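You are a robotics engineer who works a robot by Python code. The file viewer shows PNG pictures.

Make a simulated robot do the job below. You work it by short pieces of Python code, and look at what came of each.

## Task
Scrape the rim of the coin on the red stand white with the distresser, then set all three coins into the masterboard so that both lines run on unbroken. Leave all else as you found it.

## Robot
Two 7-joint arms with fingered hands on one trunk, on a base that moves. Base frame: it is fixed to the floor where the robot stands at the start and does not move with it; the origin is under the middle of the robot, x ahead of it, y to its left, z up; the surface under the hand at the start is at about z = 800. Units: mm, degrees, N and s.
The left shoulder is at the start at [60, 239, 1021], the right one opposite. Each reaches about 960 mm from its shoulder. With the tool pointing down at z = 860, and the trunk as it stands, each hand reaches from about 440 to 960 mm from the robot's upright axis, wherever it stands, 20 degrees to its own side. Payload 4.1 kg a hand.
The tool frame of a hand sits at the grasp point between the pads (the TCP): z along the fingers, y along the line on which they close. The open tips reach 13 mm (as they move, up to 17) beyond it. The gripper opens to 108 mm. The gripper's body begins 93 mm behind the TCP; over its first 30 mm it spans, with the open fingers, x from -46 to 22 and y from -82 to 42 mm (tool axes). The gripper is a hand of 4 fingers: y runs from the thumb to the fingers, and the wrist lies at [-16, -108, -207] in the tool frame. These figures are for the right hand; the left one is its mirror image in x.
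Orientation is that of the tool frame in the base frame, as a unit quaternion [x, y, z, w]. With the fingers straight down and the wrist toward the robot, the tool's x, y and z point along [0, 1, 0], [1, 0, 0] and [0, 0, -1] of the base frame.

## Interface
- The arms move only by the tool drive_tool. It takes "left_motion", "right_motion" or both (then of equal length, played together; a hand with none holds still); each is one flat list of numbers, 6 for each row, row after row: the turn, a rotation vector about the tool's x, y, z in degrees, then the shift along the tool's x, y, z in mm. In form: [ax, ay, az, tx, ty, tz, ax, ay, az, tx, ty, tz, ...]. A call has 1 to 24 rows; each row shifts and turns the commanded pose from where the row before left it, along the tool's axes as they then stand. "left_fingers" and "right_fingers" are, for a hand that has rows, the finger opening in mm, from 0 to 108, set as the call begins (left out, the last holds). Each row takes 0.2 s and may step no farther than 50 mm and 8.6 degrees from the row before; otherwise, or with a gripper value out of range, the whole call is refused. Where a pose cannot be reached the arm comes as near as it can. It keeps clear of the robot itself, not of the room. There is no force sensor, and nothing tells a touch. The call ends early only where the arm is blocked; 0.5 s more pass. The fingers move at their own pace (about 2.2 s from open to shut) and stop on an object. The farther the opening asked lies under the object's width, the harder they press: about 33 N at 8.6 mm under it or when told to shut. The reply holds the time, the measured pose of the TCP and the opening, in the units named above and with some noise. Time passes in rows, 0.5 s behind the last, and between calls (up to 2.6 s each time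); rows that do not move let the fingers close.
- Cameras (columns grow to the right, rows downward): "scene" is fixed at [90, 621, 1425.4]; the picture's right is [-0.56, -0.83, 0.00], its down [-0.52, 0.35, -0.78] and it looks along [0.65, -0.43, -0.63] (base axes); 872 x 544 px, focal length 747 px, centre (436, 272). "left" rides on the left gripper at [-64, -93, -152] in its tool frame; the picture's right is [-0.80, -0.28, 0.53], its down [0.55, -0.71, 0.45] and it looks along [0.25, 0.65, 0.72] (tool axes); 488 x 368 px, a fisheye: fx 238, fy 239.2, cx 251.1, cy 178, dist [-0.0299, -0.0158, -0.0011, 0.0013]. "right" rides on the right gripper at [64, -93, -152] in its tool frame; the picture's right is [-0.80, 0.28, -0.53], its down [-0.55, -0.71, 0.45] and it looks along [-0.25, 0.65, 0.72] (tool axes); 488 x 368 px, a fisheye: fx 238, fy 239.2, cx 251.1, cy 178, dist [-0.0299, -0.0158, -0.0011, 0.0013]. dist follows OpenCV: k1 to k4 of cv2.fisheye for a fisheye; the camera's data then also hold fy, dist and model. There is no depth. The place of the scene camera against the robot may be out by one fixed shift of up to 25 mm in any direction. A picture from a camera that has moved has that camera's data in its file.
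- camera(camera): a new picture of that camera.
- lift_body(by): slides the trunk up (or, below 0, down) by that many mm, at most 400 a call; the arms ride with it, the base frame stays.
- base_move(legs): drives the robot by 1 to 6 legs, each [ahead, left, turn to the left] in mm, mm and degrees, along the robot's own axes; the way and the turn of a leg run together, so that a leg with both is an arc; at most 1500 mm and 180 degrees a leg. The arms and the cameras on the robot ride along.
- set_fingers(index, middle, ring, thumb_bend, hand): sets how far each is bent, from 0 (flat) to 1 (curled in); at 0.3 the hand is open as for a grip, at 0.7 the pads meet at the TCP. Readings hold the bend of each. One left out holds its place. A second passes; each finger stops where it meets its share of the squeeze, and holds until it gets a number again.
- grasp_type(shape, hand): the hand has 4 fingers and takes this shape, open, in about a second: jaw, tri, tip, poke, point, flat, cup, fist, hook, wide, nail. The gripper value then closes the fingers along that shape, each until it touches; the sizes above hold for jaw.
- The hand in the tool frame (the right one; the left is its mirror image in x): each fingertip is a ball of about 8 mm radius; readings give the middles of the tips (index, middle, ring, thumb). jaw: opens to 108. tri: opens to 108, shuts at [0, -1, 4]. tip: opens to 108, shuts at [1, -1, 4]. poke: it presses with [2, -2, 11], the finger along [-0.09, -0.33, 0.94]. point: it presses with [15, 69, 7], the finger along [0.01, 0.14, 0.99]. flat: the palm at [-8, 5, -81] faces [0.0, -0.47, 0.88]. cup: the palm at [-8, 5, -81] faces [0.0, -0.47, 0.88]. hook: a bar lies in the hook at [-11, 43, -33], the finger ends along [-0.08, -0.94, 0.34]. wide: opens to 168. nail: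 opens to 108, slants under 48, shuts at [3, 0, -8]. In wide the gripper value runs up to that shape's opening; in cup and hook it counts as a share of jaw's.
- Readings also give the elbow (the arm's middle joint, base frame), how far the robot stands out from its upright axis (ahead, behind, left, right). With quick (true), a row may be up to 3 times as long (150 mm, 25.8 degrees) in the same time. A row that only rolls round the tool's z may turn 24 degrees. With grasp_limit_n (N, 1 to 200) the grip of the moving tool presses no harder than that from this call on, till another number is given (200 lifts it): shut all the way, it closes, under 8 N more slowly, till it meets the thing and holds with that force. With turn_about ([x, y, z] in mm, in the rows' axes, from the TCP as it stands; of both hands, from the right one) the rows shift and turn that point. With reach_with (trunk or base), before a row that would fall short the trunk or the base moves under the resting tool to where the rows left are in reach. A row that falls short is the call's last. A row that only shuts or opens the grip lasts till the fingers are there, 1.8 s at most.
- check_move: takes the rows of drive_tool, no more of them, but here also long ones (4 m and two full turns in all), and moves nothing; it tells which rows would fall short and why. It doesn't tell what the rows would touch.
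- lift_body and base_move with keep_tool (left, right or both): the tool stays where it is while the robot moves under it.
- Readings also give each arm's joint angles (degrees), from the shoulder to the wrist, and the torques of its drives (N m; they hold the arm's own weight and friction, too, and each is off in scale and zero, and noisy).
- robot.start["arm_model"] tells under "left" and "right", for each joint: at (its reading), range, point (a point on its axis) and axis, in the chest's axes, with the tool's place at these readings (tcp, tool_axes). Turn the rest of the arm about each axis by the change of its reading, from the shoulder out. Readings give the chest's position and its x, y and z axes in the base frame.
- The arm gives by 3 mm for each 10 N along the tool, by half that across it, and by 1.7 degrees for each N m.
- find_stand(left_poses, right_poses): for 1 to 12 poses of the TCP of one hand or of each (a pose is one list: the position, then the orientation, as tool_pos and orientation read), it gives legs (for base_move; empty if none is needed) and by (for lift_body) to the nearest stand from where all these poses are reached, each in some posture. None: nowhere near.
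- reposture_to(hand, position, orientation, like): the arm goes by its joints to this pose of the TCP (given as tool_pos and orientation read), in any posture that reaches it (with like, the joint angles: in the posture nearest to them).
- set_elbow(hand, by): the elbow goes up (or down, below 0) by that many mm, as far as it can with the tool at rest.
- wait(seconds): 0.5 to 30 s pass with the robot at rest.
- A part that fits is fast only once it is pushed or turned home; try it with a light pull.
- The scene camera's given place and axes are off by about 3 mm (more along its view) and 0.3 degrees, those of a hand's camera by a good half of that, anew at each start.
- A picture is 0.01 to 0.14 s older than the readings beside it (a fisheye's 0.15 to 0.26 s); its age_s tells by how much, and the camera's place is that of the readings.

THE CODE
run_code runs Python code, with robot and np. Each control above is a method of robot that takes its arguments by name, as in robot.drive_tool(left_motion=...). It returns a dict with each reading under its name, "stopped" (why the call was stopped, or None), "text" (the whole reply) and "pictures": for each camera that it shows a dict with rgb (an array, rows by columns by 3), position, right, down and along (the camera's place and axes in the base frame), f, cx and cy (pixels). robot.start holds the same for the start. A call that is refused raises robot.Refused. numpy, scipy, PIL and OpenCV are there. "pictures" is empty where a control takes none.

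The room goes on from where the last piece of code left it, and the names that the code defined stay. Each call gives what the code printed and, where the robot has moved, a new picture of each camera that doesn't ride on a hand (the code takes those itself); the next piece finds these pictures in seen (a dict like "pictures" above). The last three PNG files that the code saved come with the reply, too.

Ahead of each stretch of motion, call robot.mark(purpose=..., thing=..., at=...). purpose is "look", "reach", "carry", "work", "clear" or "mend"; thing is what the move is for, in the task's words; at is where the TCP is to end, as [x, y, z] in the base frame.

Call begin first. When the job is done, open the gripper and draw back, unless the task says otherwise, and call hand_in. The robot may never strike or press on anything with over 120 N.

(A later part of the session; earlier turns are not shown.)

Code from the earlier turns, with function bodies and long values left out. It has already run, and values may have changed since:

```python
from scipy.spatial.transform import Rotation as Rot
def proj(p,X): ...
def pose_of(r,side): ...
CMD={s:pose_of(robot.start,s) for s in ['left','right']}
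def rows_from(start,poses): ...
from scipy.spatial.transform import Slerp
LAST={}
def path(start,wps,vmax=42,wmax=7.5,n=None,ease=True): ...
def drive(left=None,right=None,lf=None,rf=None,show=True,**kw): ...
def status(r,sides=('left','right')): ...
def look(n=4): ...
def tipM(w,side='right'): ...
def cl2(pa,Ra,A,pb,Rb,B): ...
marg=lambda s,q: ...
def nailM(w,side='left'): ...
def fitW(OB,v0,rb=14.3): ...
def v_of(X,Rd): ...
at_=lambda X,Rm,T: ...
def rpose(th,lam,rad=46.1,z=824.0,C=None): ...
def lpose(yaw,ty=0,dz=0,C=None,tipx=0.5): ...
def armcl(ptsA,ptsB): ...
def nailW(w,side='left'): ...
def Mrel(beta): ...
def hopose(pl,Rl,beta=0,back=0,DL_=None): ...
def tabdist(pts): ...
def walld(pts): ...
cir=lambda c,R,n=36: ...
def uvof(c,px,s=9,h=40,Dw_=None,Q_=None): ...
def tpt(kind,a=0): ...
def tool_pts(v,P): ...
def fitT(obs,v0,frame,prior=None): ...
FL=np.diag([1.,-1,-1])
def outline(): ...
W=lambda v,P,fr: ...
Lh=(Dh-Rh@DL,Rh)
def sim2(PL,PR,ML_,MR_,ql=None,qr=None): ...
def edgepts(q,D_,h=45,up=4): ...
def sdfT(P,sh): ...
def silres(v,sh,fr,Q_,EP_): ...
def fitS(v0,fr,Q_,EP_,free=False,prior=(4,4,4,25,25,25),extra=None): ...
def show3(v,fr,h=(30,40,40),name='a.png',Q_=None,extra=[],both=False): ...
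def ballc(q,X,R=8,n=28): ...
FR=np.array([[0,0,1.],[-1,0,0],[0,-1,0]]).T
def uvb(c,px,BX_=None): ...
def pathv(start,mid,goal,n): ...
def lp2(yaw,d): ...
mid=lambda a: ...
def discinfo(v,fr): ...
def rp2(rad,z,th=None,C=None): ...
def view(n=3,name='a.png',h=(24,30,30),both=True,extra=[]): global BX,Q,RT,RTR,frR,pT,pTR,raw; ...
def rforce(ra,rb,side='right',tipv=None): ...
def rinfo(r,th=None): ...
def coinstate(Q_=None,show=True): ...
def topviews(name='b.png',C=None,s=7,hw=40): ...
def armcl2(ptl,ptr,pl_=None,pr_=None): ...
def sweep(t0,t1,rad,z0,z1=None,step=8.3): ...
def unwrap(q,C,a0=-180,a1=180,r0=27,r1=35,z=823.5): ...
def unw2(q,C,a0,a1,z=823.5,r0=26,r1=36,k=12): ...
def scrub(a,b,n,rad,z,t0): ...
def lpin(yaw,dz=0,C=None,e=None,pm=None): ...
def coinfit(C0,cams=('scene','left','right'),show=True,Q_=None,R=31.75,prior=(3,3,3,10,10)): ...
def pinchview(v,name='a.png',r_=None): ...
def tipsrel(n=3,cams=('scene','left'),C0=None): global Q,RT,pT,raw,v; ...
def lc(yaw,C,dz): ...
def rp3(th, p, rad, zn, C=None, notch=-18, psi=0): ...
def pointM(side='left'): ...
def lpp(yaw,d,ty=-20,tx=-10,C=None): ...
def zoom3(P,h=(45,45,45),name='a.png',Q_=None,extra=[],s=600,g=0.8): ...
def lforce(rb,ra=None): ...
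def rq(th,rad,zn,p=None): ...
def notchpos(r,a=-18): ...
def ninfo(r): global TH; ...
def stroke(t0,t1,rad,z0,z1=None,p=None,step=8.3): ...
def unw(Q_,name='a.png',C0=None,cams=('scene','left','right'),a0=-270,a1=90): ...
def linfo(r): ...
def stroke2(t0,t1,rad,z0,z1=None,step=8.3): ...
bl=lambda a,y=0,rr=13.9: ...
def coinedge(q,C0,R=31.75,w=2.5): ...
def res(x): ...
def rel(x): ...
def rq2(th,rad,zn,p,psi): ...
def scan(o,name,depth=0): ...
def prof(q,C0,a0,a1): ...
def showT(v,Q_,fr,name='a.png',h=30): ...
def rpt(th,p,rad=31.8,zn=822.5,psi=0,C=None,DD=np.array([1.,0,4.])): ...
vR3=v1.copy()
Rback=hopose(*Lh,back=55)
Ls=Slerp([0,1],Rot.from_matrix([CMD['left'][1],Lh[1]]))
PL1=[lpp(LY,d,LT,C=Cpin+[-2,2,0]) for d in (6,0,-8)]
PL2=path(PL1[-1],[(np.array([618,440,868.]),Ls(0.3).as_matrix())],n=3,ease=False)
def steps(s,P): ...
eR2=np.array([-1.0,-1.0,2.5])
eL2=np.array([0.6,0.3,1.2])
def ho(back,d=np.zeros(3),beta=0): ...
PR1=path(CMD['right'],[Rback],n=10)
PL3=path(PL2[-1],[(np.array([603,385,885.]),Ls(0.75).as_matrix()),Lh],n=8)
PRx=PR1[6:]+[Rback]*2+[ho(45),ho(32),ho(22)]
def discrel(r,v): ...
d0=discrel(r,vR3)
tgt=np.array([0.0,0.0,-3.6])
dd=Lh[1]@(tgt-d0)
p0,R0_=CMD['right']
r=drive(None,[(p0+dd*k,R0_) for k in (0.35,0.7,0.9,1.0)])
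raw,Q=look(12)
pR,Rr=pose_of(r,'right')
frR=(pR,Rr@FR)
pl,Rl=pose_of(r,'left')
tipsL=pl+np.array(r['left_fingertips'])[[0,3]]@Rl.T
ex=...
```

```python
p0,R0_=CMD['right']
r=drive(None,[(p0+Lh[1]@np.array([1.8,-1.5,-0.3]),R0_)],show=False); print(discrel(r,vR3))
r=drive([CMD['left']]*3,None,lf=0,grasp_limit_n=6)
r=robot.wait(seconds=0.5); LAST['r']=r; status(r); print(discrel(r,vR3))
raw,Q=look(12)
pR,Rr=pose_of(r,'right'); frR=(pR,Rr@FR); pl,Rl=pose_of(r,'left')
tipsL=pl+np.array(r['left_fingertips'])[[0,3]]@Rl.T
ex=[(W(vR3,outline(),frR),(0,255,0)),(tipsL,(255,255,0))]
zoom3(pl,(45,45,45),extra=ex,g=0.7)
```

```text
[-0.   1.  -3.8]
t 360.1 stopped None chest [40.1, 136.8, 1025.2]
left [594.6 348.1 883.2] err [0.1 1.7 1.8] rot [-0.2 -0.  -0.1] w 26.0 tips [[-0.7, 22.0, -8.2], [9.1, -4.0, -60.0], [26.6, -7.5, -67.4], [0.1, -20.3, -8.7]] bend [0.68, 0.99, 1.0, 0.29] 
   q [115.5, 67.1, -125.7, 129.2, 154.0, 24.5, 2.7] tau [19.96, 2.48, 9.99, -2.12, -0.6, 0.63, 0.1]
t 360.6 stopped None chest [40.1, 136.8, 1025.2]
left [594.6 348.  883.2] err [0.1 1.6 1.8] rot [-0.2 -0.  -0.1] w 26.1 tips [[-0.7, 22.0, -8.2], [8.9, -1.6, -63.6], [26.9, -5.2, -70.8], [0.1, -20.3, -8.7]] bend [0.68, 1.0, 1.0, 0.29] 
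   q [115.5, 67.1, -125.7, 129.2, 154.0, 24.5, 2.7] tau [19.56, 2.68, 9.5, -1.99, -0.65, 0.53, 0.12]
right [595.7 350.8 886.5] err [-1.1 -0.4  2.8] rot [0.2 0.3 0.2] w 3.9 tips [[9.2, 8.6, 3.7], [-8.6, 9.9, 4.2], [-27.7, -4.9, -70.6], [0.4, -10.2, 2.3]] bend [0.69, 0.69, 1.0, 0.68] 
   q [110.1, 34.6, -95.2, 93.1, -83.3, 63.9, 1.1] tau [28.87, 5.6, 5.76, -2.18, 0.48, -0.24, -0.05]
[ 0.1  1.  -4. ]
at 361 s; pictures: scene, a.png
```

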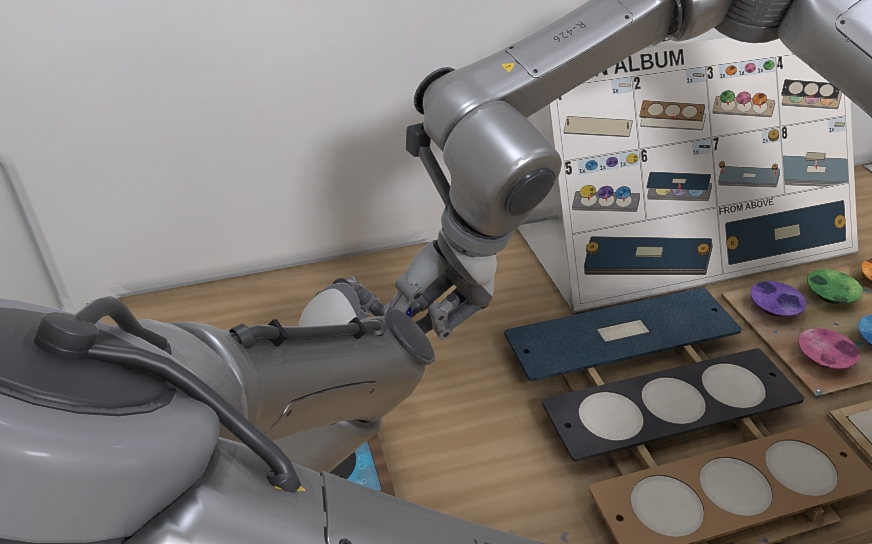

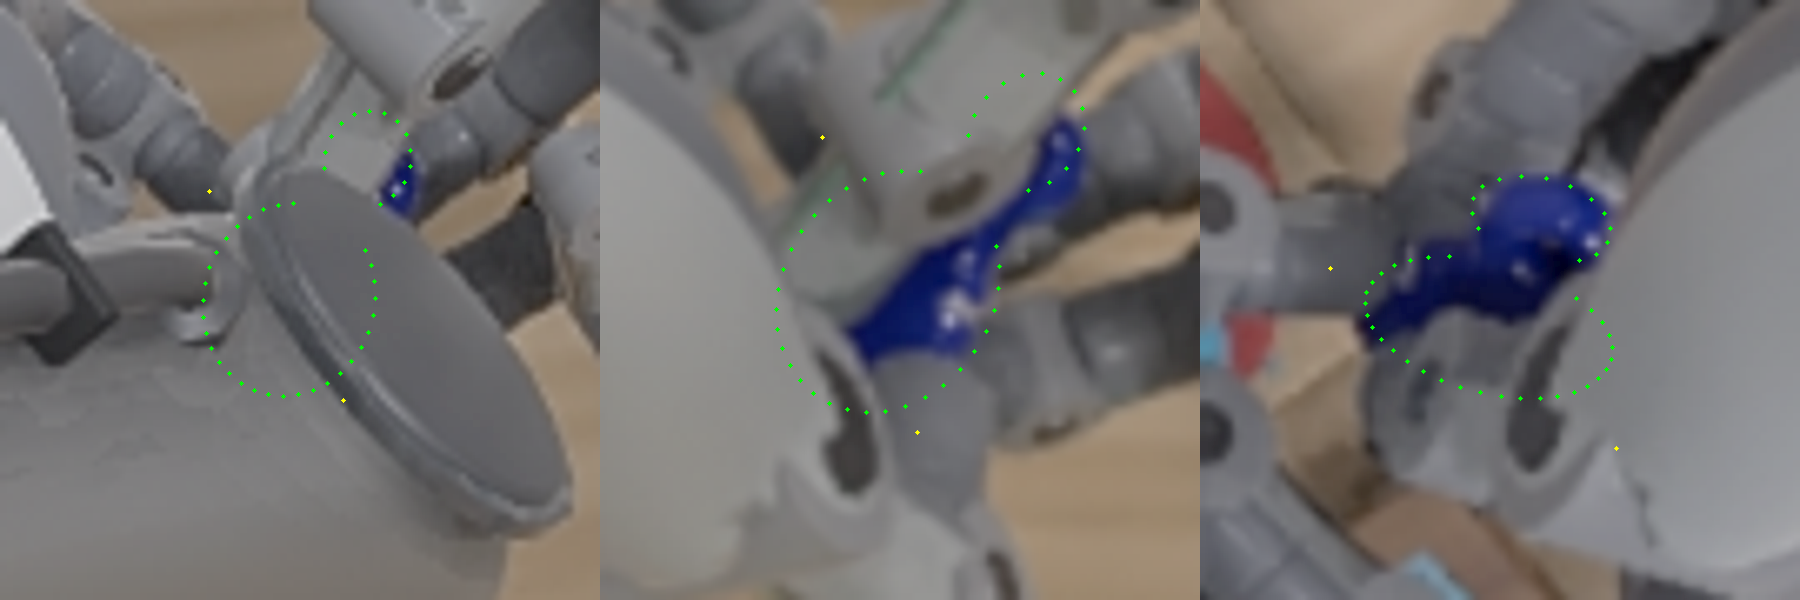

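```python
Qa=Q
r=drive(None,[CMD['right']]*2,rf=13); print(r['left_gripper_width'],r['left_fingertips'])
raw,Q=look(10)
zoom3(pl,(45,45,45),extra=ex,g=0.7)
```

```text
t 362.2 stopped None chest [40.1, 136.8, 1025.2]
right [595.7 350.8 886.6] err [-1.1 -0.4  2.9] rot [0.2 0.3 0.2] w 13.5 tips [[9.0, 13.8, 3.7], [-9.3, 15.1, 5.0], [-26.9, -6.6, -60.7], [0.2, -15.3, 3.5]] bend [0.66, 0.64, 0.96, 0.64] 
   q [110.1, 34.6, -95.2, 93.1, -83.3, 63.9, 1.1] tau [29.9, 5.82, 6.74, -2.61, 0.5, -0.15, -0.21]
26.1 [[-0.7, 22.0, -8.2], [8.9, -1.6, -63.6], [26.9, -5.2, -70.8], [-0.2, -18.8, -9.1]]
at 362 s; pictures: scene, a.png
```

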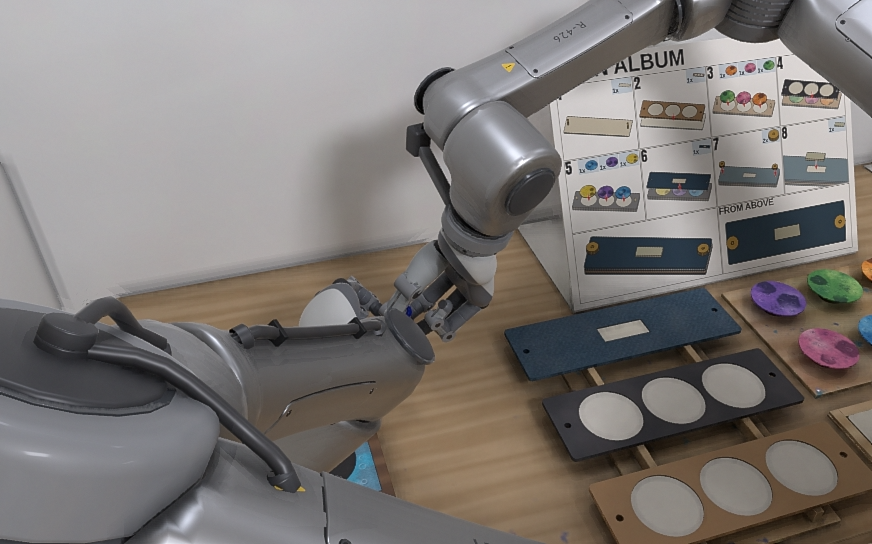

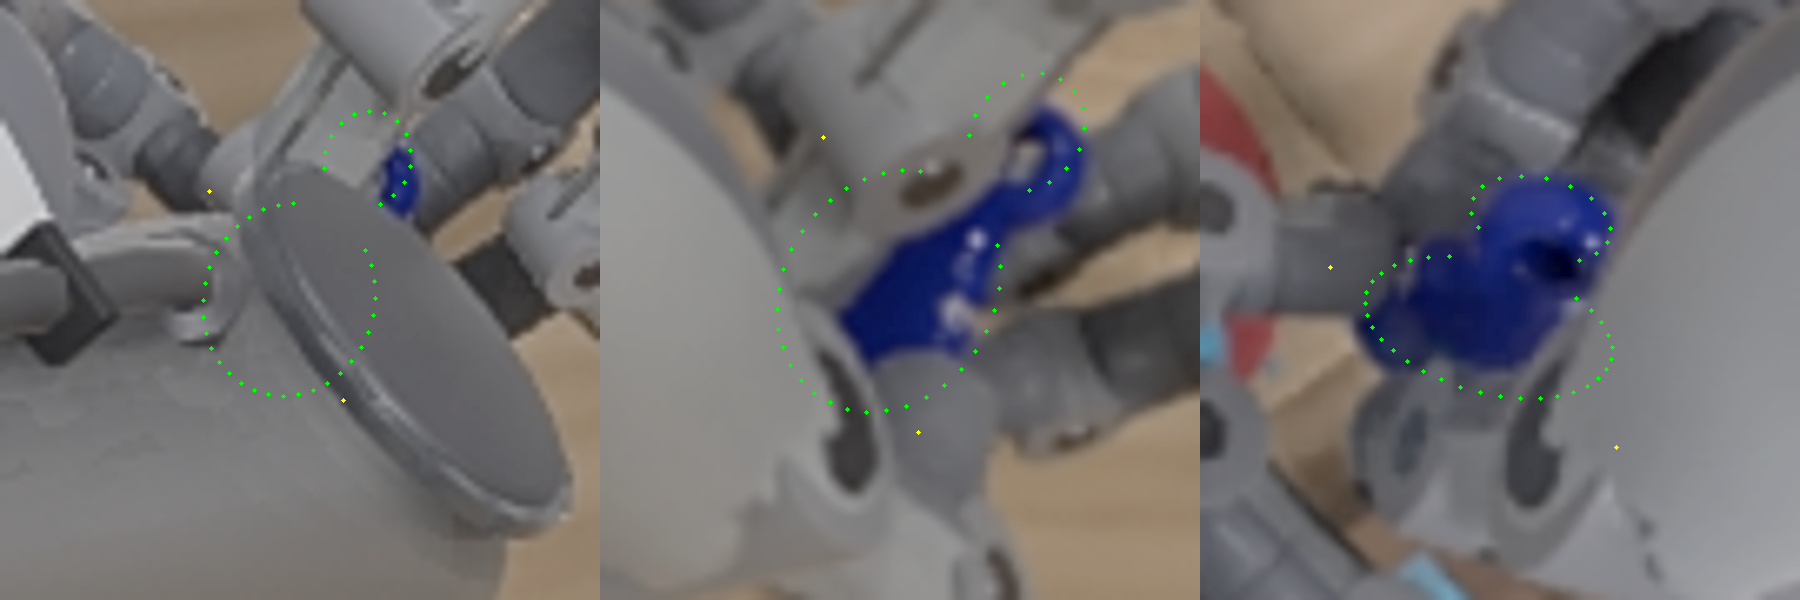

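```python
p0,R0_=CMD['right']; zR=R0_[:,2]
r=drive(None,[(p0-zR*b,R0_) for b in (6,18,34,50,60,64)],rf=16,show=False)
print(cl2(*Lh,nailW(26),*CMD['right'],tipM(108)))
raw,Q=look(12); pl,Rl=pose_of(r,'left'); frL=(pl,Rl@FL)
vL0=np.array([0,-1,4,0,0,-19.6]); D_=W(vL0,np.zeros((1,3)),frL)[0]
EP={c:edgepts(Q[c],D_-8*frL[1][:,0],h=50)[0] for c in ('left','right')}
print(FL, (Rl@FL).round(2), (R0_@FR).round(2))
va,_=fitS([0,-1,4,0,0,19.6],frL,Q,EP,prior=(3,3,3,15,15,25)); vb,_=fitS(vL0,frL,Q,EP,prior=(3,3,3,15,15,25))
showT(va,Q,frL,h=40); zoom3(W(va,np.array([[-8,0,0.]]),frL)[0],(40,40,40),name='b.png',g=0.6)
print(r['left_gripper_width'],r['left_fingertips'])
```

```text
(np.float64(40.6), 'palm', 'thumb')
[[ 1.  0.  0.]
 [ 0. -1.  0.]
 [ 0.  0. -1.]] [[ 0.2 -1.  -0.2]
 [ 0.7 -0.   0.7]
 [-0.7 -0.3  0.7]] [[ 0.2 -1.  -0.2]
 [ 0.7 -0.   0.7]
 [-0.7 -0.3  0.7]]
v [ 3.  -2.1  1.5 -2.4 -2.  12. ] sd [0.1 0.1 0.1 0.9 0.3 0. ] shape [14.7  3.4  1.6 24.7  7.5  6. ] rms 1.53 153
v [ -0.8  -4.5   3.3   2.2   2.5 -11.8] sd [0.6 0.  0.3 1.1 0.6 1.4] shape [14.7  3.4  1.6 24.7  7.5  6. ] rms 2.31 153
26.1 [[-0.7, 22.0, -8.2], [8.9, -1.6, -63.6], [26.9, -5.2, -70.8], [-0.2, -18.8, -9.1]]
at 364 s; pictures: scene, a.png, b.png
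```

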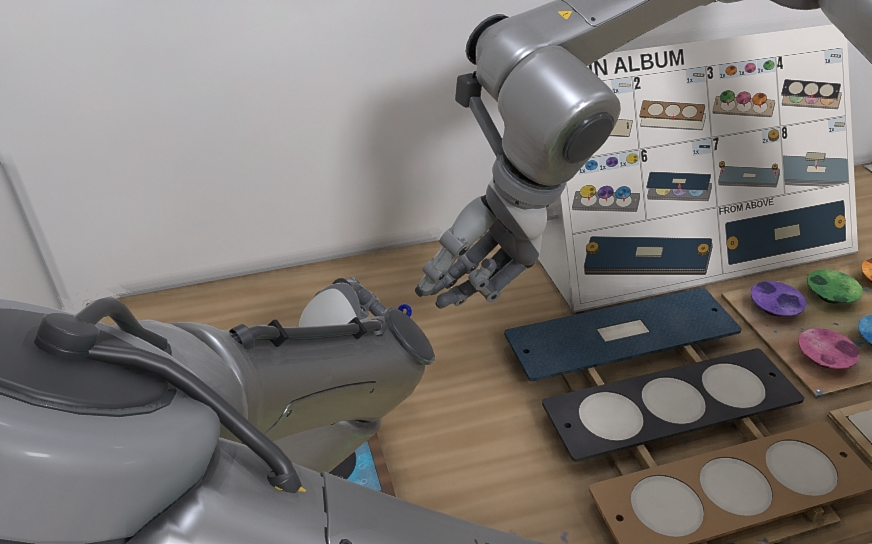

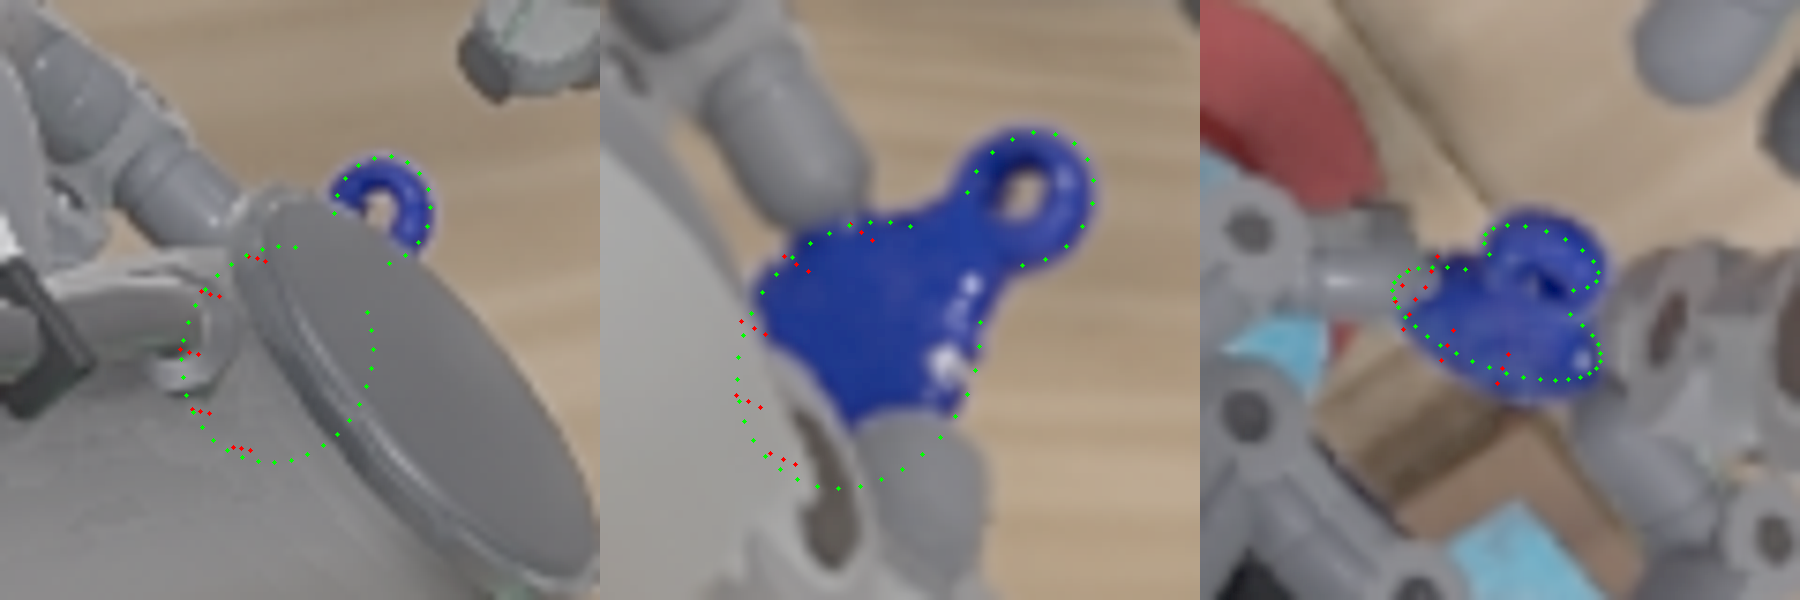

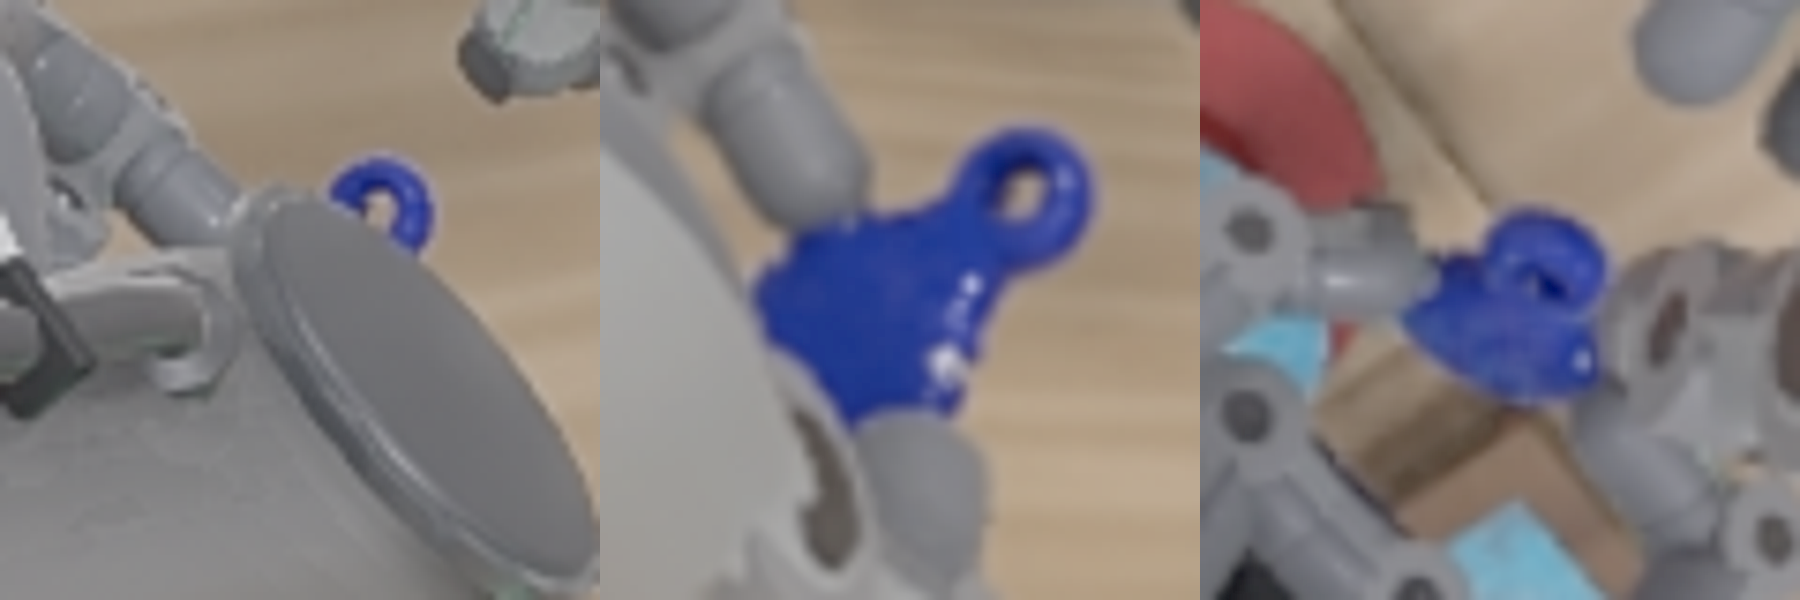

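```python
Pz=W(va,np.array([[-8,0,0.]]),frL)[0]; org={c:proj(Q[c],Pz)[0].astype(int)-40 for c in Q}
z2=lambda c,uv:(np.array(uv)+0.5)/7.5-0.5+org[c]
extra=[(Q['left'],bl(126,2.2,13.3),z2('left',(345,363)),0.7),(Q['left'],bl(-90,1.5,14.5),z2('left',(187,258)),1.0),(Q['left'],np.array([-24.7,0,0.]),z2('left',(422,195)),0.7),(Q['right'],bl(126,2.6,13.0),z2('right',(382,360)),0.8),(Q['scene'],np.array([-24.7,0,0.]),z2('scene',(381,210)),1.2)]
# keep only edge points on the tool's own outline (background = wood)
EP={}
for c in ('left','right'):
    e,col=edgepts(Q[c],Pz,h=50); ok=(col[:,0]-col[:,2])>15; EP[c]=e[ok]
vL2,_=fitS(va,frL,Q,EP,prior=(3,3,3,10,10,15),extra=extra)
vL3,_=fitS([0,-1,4,0,0,18],frL,Q,EP,prior=(3,3,3,10,10,15),extra=extra)
showT(vL2,Q,frL,h=40)
r=robot.grasp_type(shape='tip',hand='right'); LAST['r']=r; print(r['right_fingertips'],r['left_gripper_width'])
```

```text
v [ 3.3 -2.6  1.5  0.7 -1.6 11.2] sd [0.1 0.2 0.1 0.9 0.3 0.5] shape [14.7  3.4  1.6 24.7  7.5  6. ] rms 0.32 91
v [ 3.3 -2.6  1.5  0.7 -1.6 11.2] sd [0.1 0.2 0.1 0.9 0.3 0.5] shape [14.7  3.4  1.6 24.7  7.5  6. ] rms 0.32 91
[[0.4, 60.2, 2.7], [-10.1, -3.6, -49.1], [-27.9, -8.2, -60.5], [-7.5, -59.1, 1.5]] 26.3
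at 365 s; pictures: scene, a.png
```

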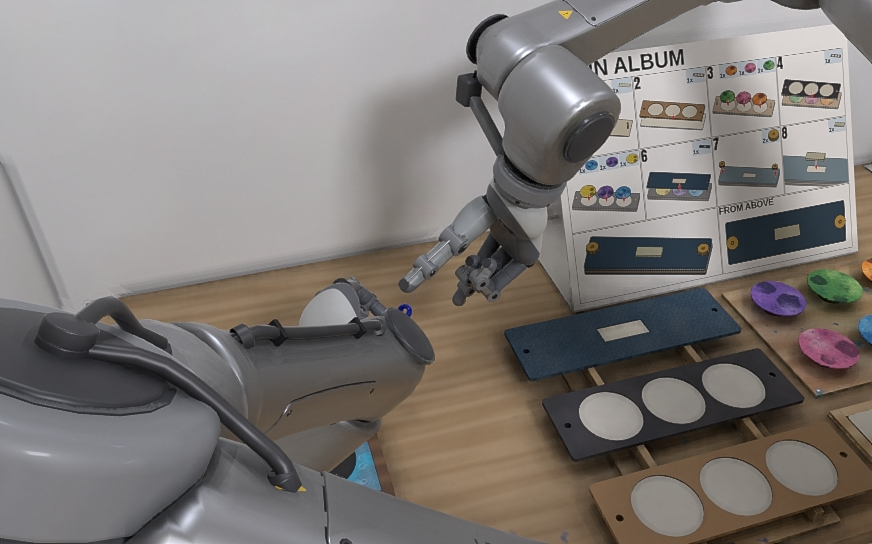

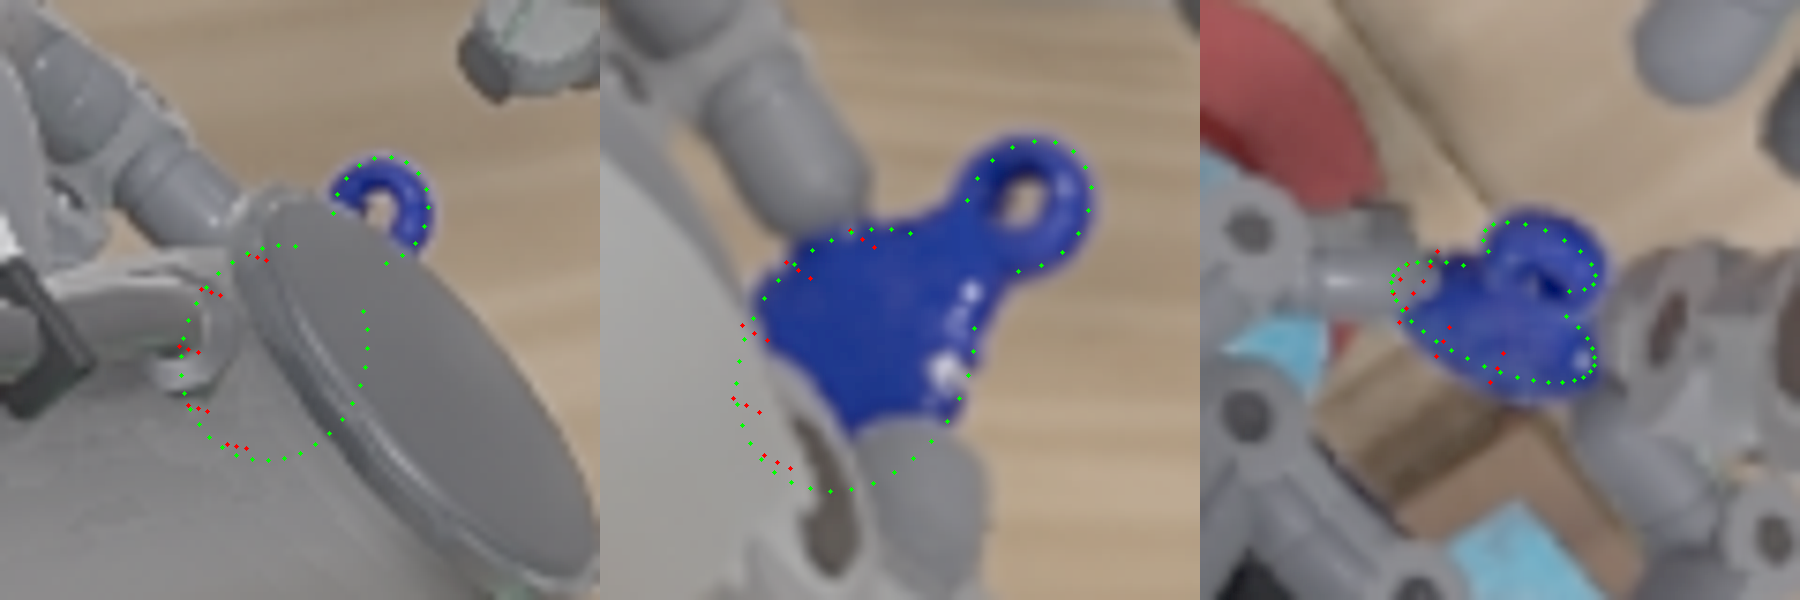

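```python
Prel,Rrel=p0.copy(),R0_.copy()     # commanded pose at the release
Dw=Prel+Rrel@np.array([-1.6,0,0.8])
Rg=Rrel@Rot.from_euler('y',-9,degrees=True).as_matrix(); print((Rg[:,2]@Rrel).round(2))
Pg=Dw-Rg@np.array([1,-0.5,4.5])
Rs=Slerp([0,1],Rot.from_matrix([Rrel,Rg]))
PRg=[CMD['right']]*5+[(CMD['right'][0]+(Pg-Rg[:,2]*52-CMD['right'][0])*k,Rs(k).as_matrix()) for k in (0.3,0.65,1)]+[(Pg-Rg[:,2]*b,Rg) for b in (42,30,18,9,3,0)]
for p_ in PRg[-6:]: print(cl2(*Lh,nailW(26),*p_,tipM(17)))
robot.mark(purpose='mend',thing='distresser',at=[float(x) for x in Pg])
r=drive(None,PRg,rf=17)
raw,Q=look(12); pl,Rl=pose_of(r,'left'); frL=(pl,Rl@FL); pR,Rr=pose_of(r,'right'); frR=(pR,Rr@FR)
tipsR=pR+np.array(r['right_fingertips'])[[0,3]]@Rr.T
print('disc (left cam) in right frame',(W(vL2,np.zeros((1,3)),frL)[0]-pR)@Rr)
ex=[(W(vL2,outline(),frL),(0,255,0)),(np.linspace(*tipsR,5),(255,255,0)),(W(vL2,np.array([[0,0,3.4]]),frL),(255,0,0))]
zoom3(pl,(45,40,35),extra=ex,g=0.7)
```

```text
[-0.2  0.   1. ]
(np.float64(25.9), 'index', 'thumb')
(np.float64(16.3), 'index', 'thumb')
(np.float64(8.9), 'index', 'thumb')
(np.float64(6.1), 'curl', 'thumb')
(np.float64(2.3), 'curl', 'thumb')
(np.float64(-0.3), 'curl', 'thumb')
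t 369.6 stopped None chest [40.2, 136.8, 1025.2]
right [594.2 348.9 887.7] err [-0.1  0.8  2.3] rot [-0.   0.4 -0.1] w 16.5 tips [[0.5, 14.3, 3.3], [-8.6, -3.1, -51.1], [-27.9, -8.2, -60.5], [-0.3, -16.9, 2.1]] bend [0.64, 0.93, 0.95, 0.64] 
   q [106.8, 35.5, -92.5, 88.8, -76.4, 67.4, -12.6] tau [30.29, 6.76, 7.55, -2.17, 0.67, -0.32, -0.03]
disc (left cam) in right frame [2.7 2.3 5.5]
at 370 s; pictures: scene, a.png
```

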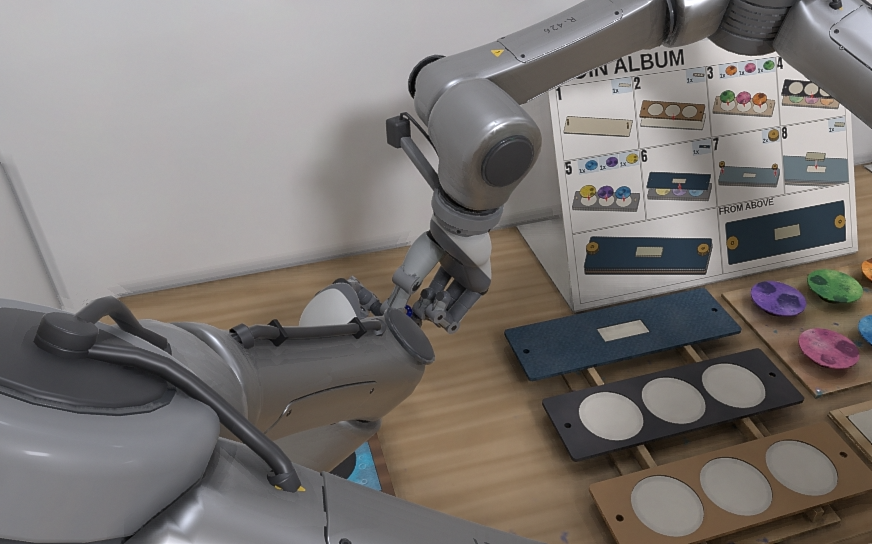

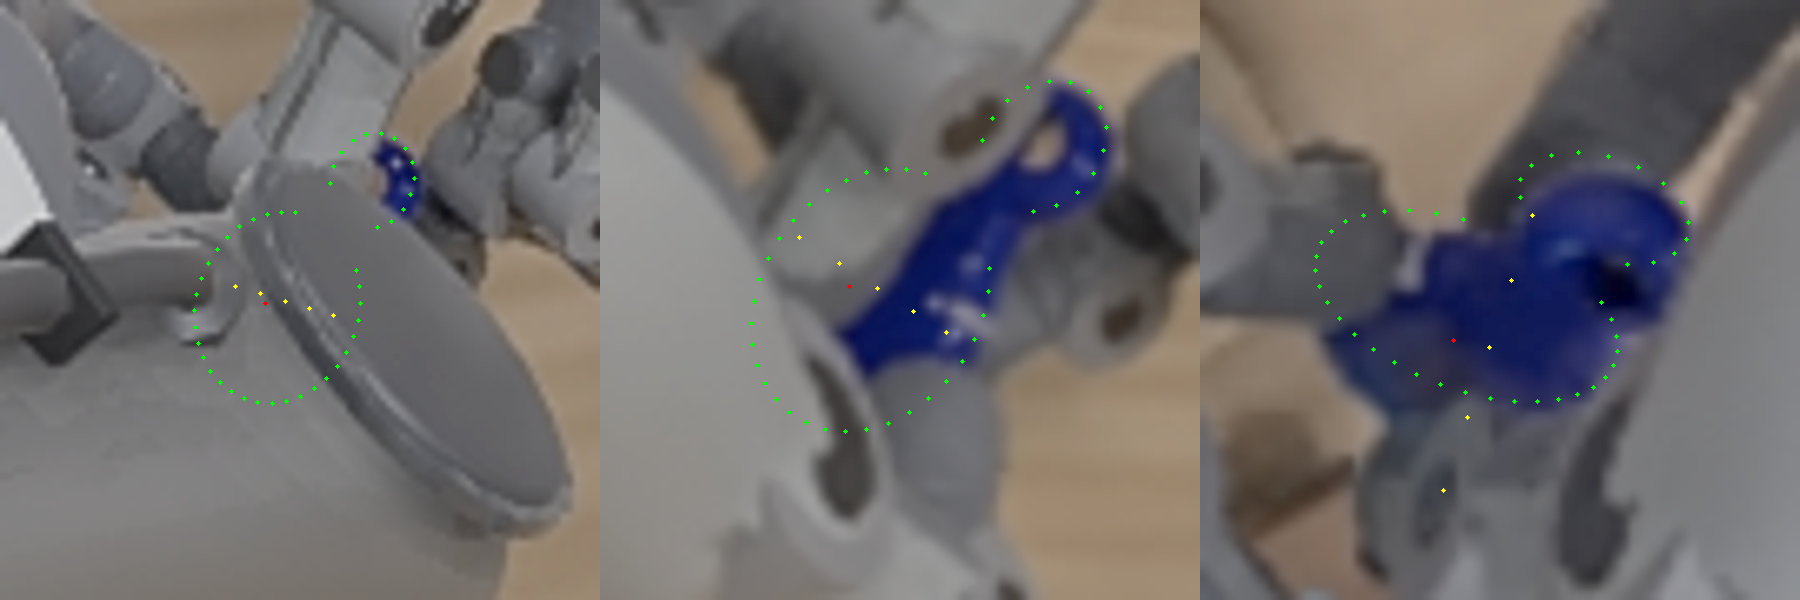

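```python
r=drive(None,[(Pg+Rg@np.array([0.5,0.8,0.5]),Rg)]*2,rf=0,grasp_limit_n=16); print(r['left_gripper_width'])
r=drive([CMD['left']],None,lf=31,show=False); print(r['left_gripper_width'],r['right_gripper_width'],r['right_fingertips'])
raw,Qa=look(8)
r=drive(None,[CMD['right']]*3,rf=0,grasp_limit_n=24)
raw,Q=look(8)
zoom3(pl,(45,40,35),g=0.7,Q_=Qa,name='a.png'); zoom3(pl,(45,40,35),g=0.7,name='b.png')
```

```text
t 370.5 stopped None chest [40.2, 136.7, 1025.2]
right [594.6 350.1 886.7] err [-0.4  2.2  2.1] rot [-0.   0.4 -0.1] w 2.3 tips [[1.6, 7.7, 5.1], [-8.6, -3.1, -51.1], [-27.9, -8.2, -60.5], [0.3, -11.3, 3.3]] bend [0.68, 0.93, 0.95, 0.67] 
   q [106.7, 35.5, -92.5, 88.8, -76.4, 67.3, -12.6] tau [29.58, 5.78, 6.91, -2.69, 0.61, -0.39, 0.0]
26.1
30.1 3.6 [[1.0, 6.5, 3.8], [-9.5, -4.5, -60.6], [-26.7, -6.1, -69.4], [1.6, -11.3, 3.8]]
t 372.5 stopped None chest [40.2, 136.8, 1025.2]
right [594.4 350.4 886.4] err [-0.6  2.5  1.8] rot [-0.   0.4 -0.1] w 2.9 tips [[2.2, 5.8, 4.0], [-8.5, -1.8, -62.6], [-27.8, -4.4, -70.2], [1.6, -11.3, 3.8]] bend [0.7, 1.0, 1.0, 0.67] 
   q [106.7, 35.5, -92.5, 88.8, -76.4, 67.3, -12.6] tau [30.41, 5.94, 6.42, -2.86, 0.49, -0.18, -0.07]
at 373 s; pictures: scene, a.png, b.png
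```

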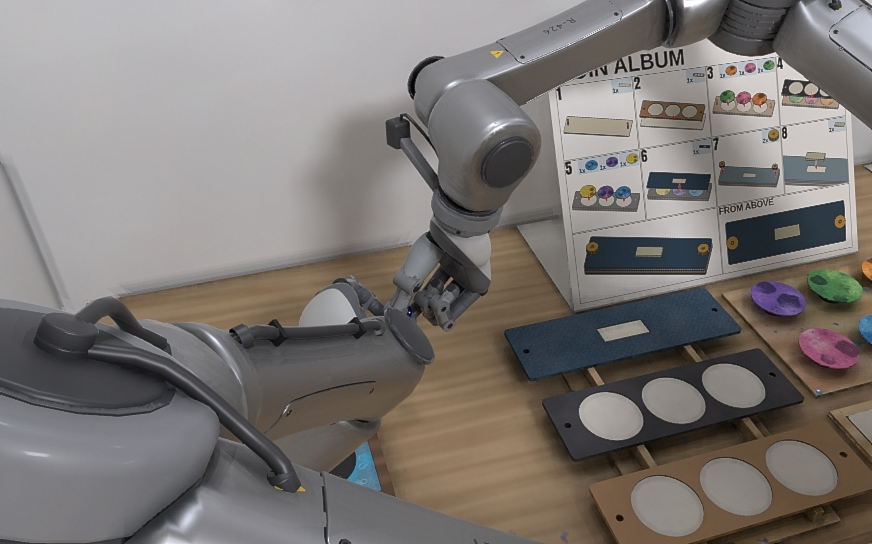

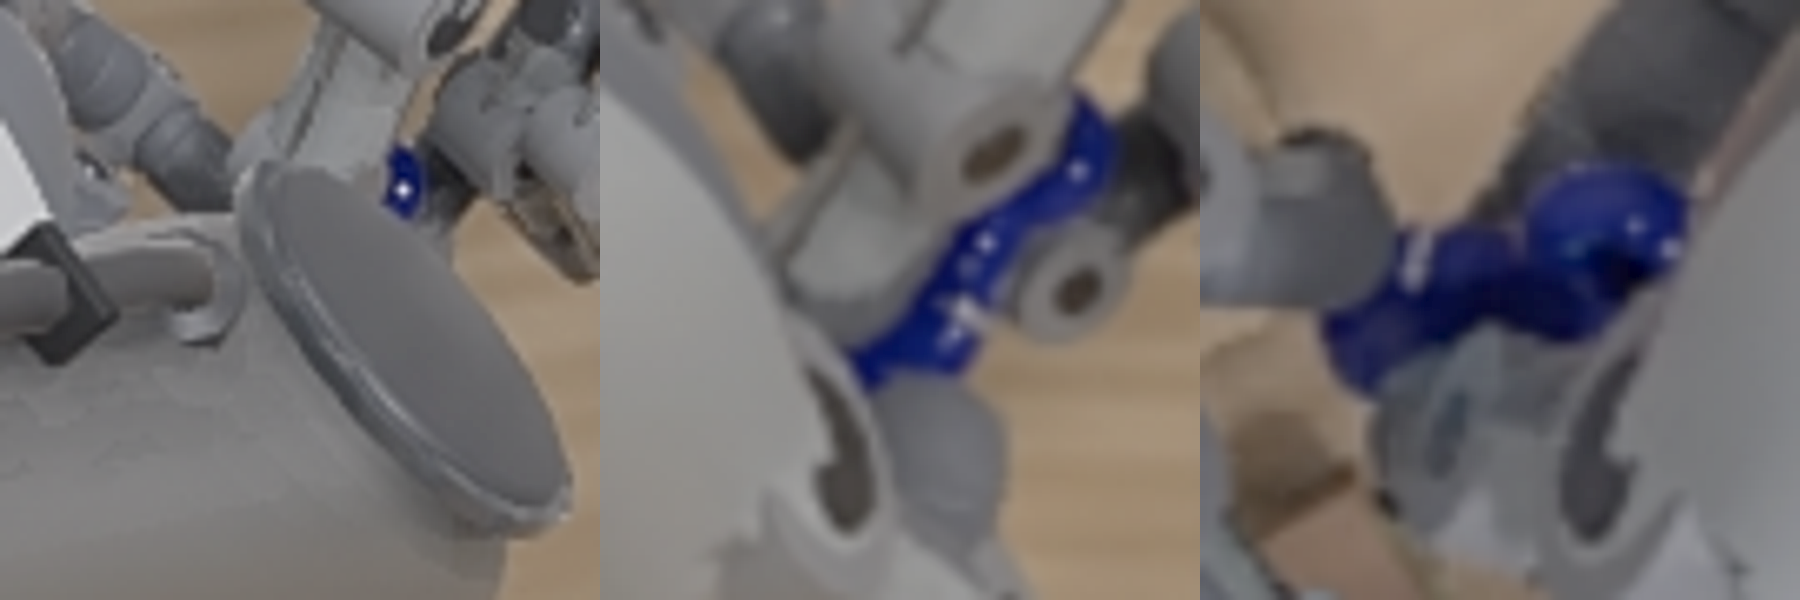

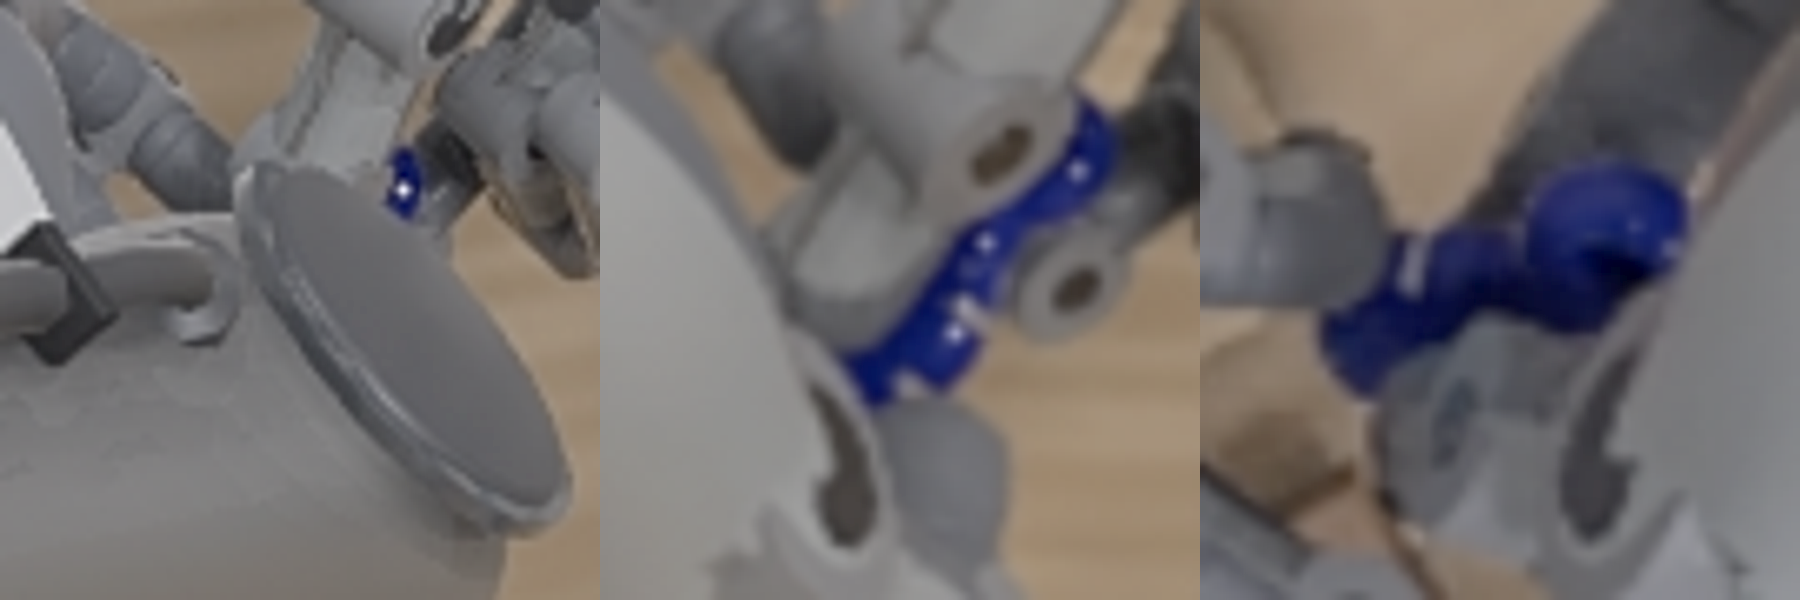

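```python
r=drive(None,[CMD['right']]*2,rf=0,grasp_limit_n=31,show=False); print(r['right_gripper_width'],r['right_fingertips'])
raw,Qa=look(6); zoom3(pl,(45,40,35),g=0.7,Q_=Qa,name='b.png')
p0,R0_=CMD['right']; zR=R0_[:,2]
r=drive([CMD['left']],[(p0-zR*b,R0_) for b in (0,0,0,5,16,30,42,48)],lf=50)
raw,Q=look(14); pR,Rr=pose_of(r,'right'); frR=(pR,Rr@FR)
v0=np.array([5,-1.5,2,0,0,3.]); Pz=W(v0,np.array([[-6,0,0.]]),frR)[0]
EP={}
for c in Q:
    e,col=edgepts(Q[c],Pz,h=55); ok=(col[:,0]-col[:,2])>15; EP[c]=e[ok]; print(c,ok.sum())
v4,_=fitS(v0,frR,Q,EP,prior=(3,3,2,8,8,10))
Pz=W(v4,np.array([[-8,0,0.]]),frR)[0]; showT(v4,Q,frR,h=40); zoom3(Pz,(40,40,40),name='c.png',g=0.6)
```

```text
2.0 [[1.8, 7.6, 4.1], [-8.5, -1.8, -62.6], [-27.8, -4.4, -70.2], [1.2, -9.3, 2.4]]
t 375.9 stopped None chest [40.1, 136.6, 1025.2]
left [594.6 348.1 883.2] err [0.1 1.7 1.8] rot [-0.2 -0.  -0.1] w 49.6 tips [[-0.3, 32.8, -5.9], [8.7, -3.8, -51.5], [26.6, -6.6, -60.0], [1.3, -33.3, -8.4]] bend [0.56, 0.93, 0.95, 0.24] 
   q [115.4, 67.1, -125.7, 129.2, 153.9, 24.5, 2.7] tau [20.5, 1.24, 9.59, -2.12, -0.66, 0.68, 0.02]
right [592.3 313.5 920.1] err [-0.8 -0.4  1.7] rot [ 0.1  0.3 -0.1] w 1.6 tips [[0.6, 7.2, 3.9], [-8.5, -1.8, -62.6], [-27.8, -4.4, -70.2], [1.2, -9.3, 2.4]] bend [0.7, 1.0, 1.0, 0.67] 
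   q [108.2, 41.7, -90.9, 93.2, -74.7, 69.7, -13.8] tau [28.52, 5.14, 6.54, -2.66, 0.7, -0.17, -0.1]
scene 20
left 29
right 21
v [ 3.4 -1.9  2.1 -0.8 -2.4  1.6] sd [0.1 0.1 0.1 1.1 1.1 8. ] shape [14.7  3.4  1.6 24.7  7.5  6. ] rms 0.56 70
at 376 s; pictures: scene, b.png, a.png, c.png
```

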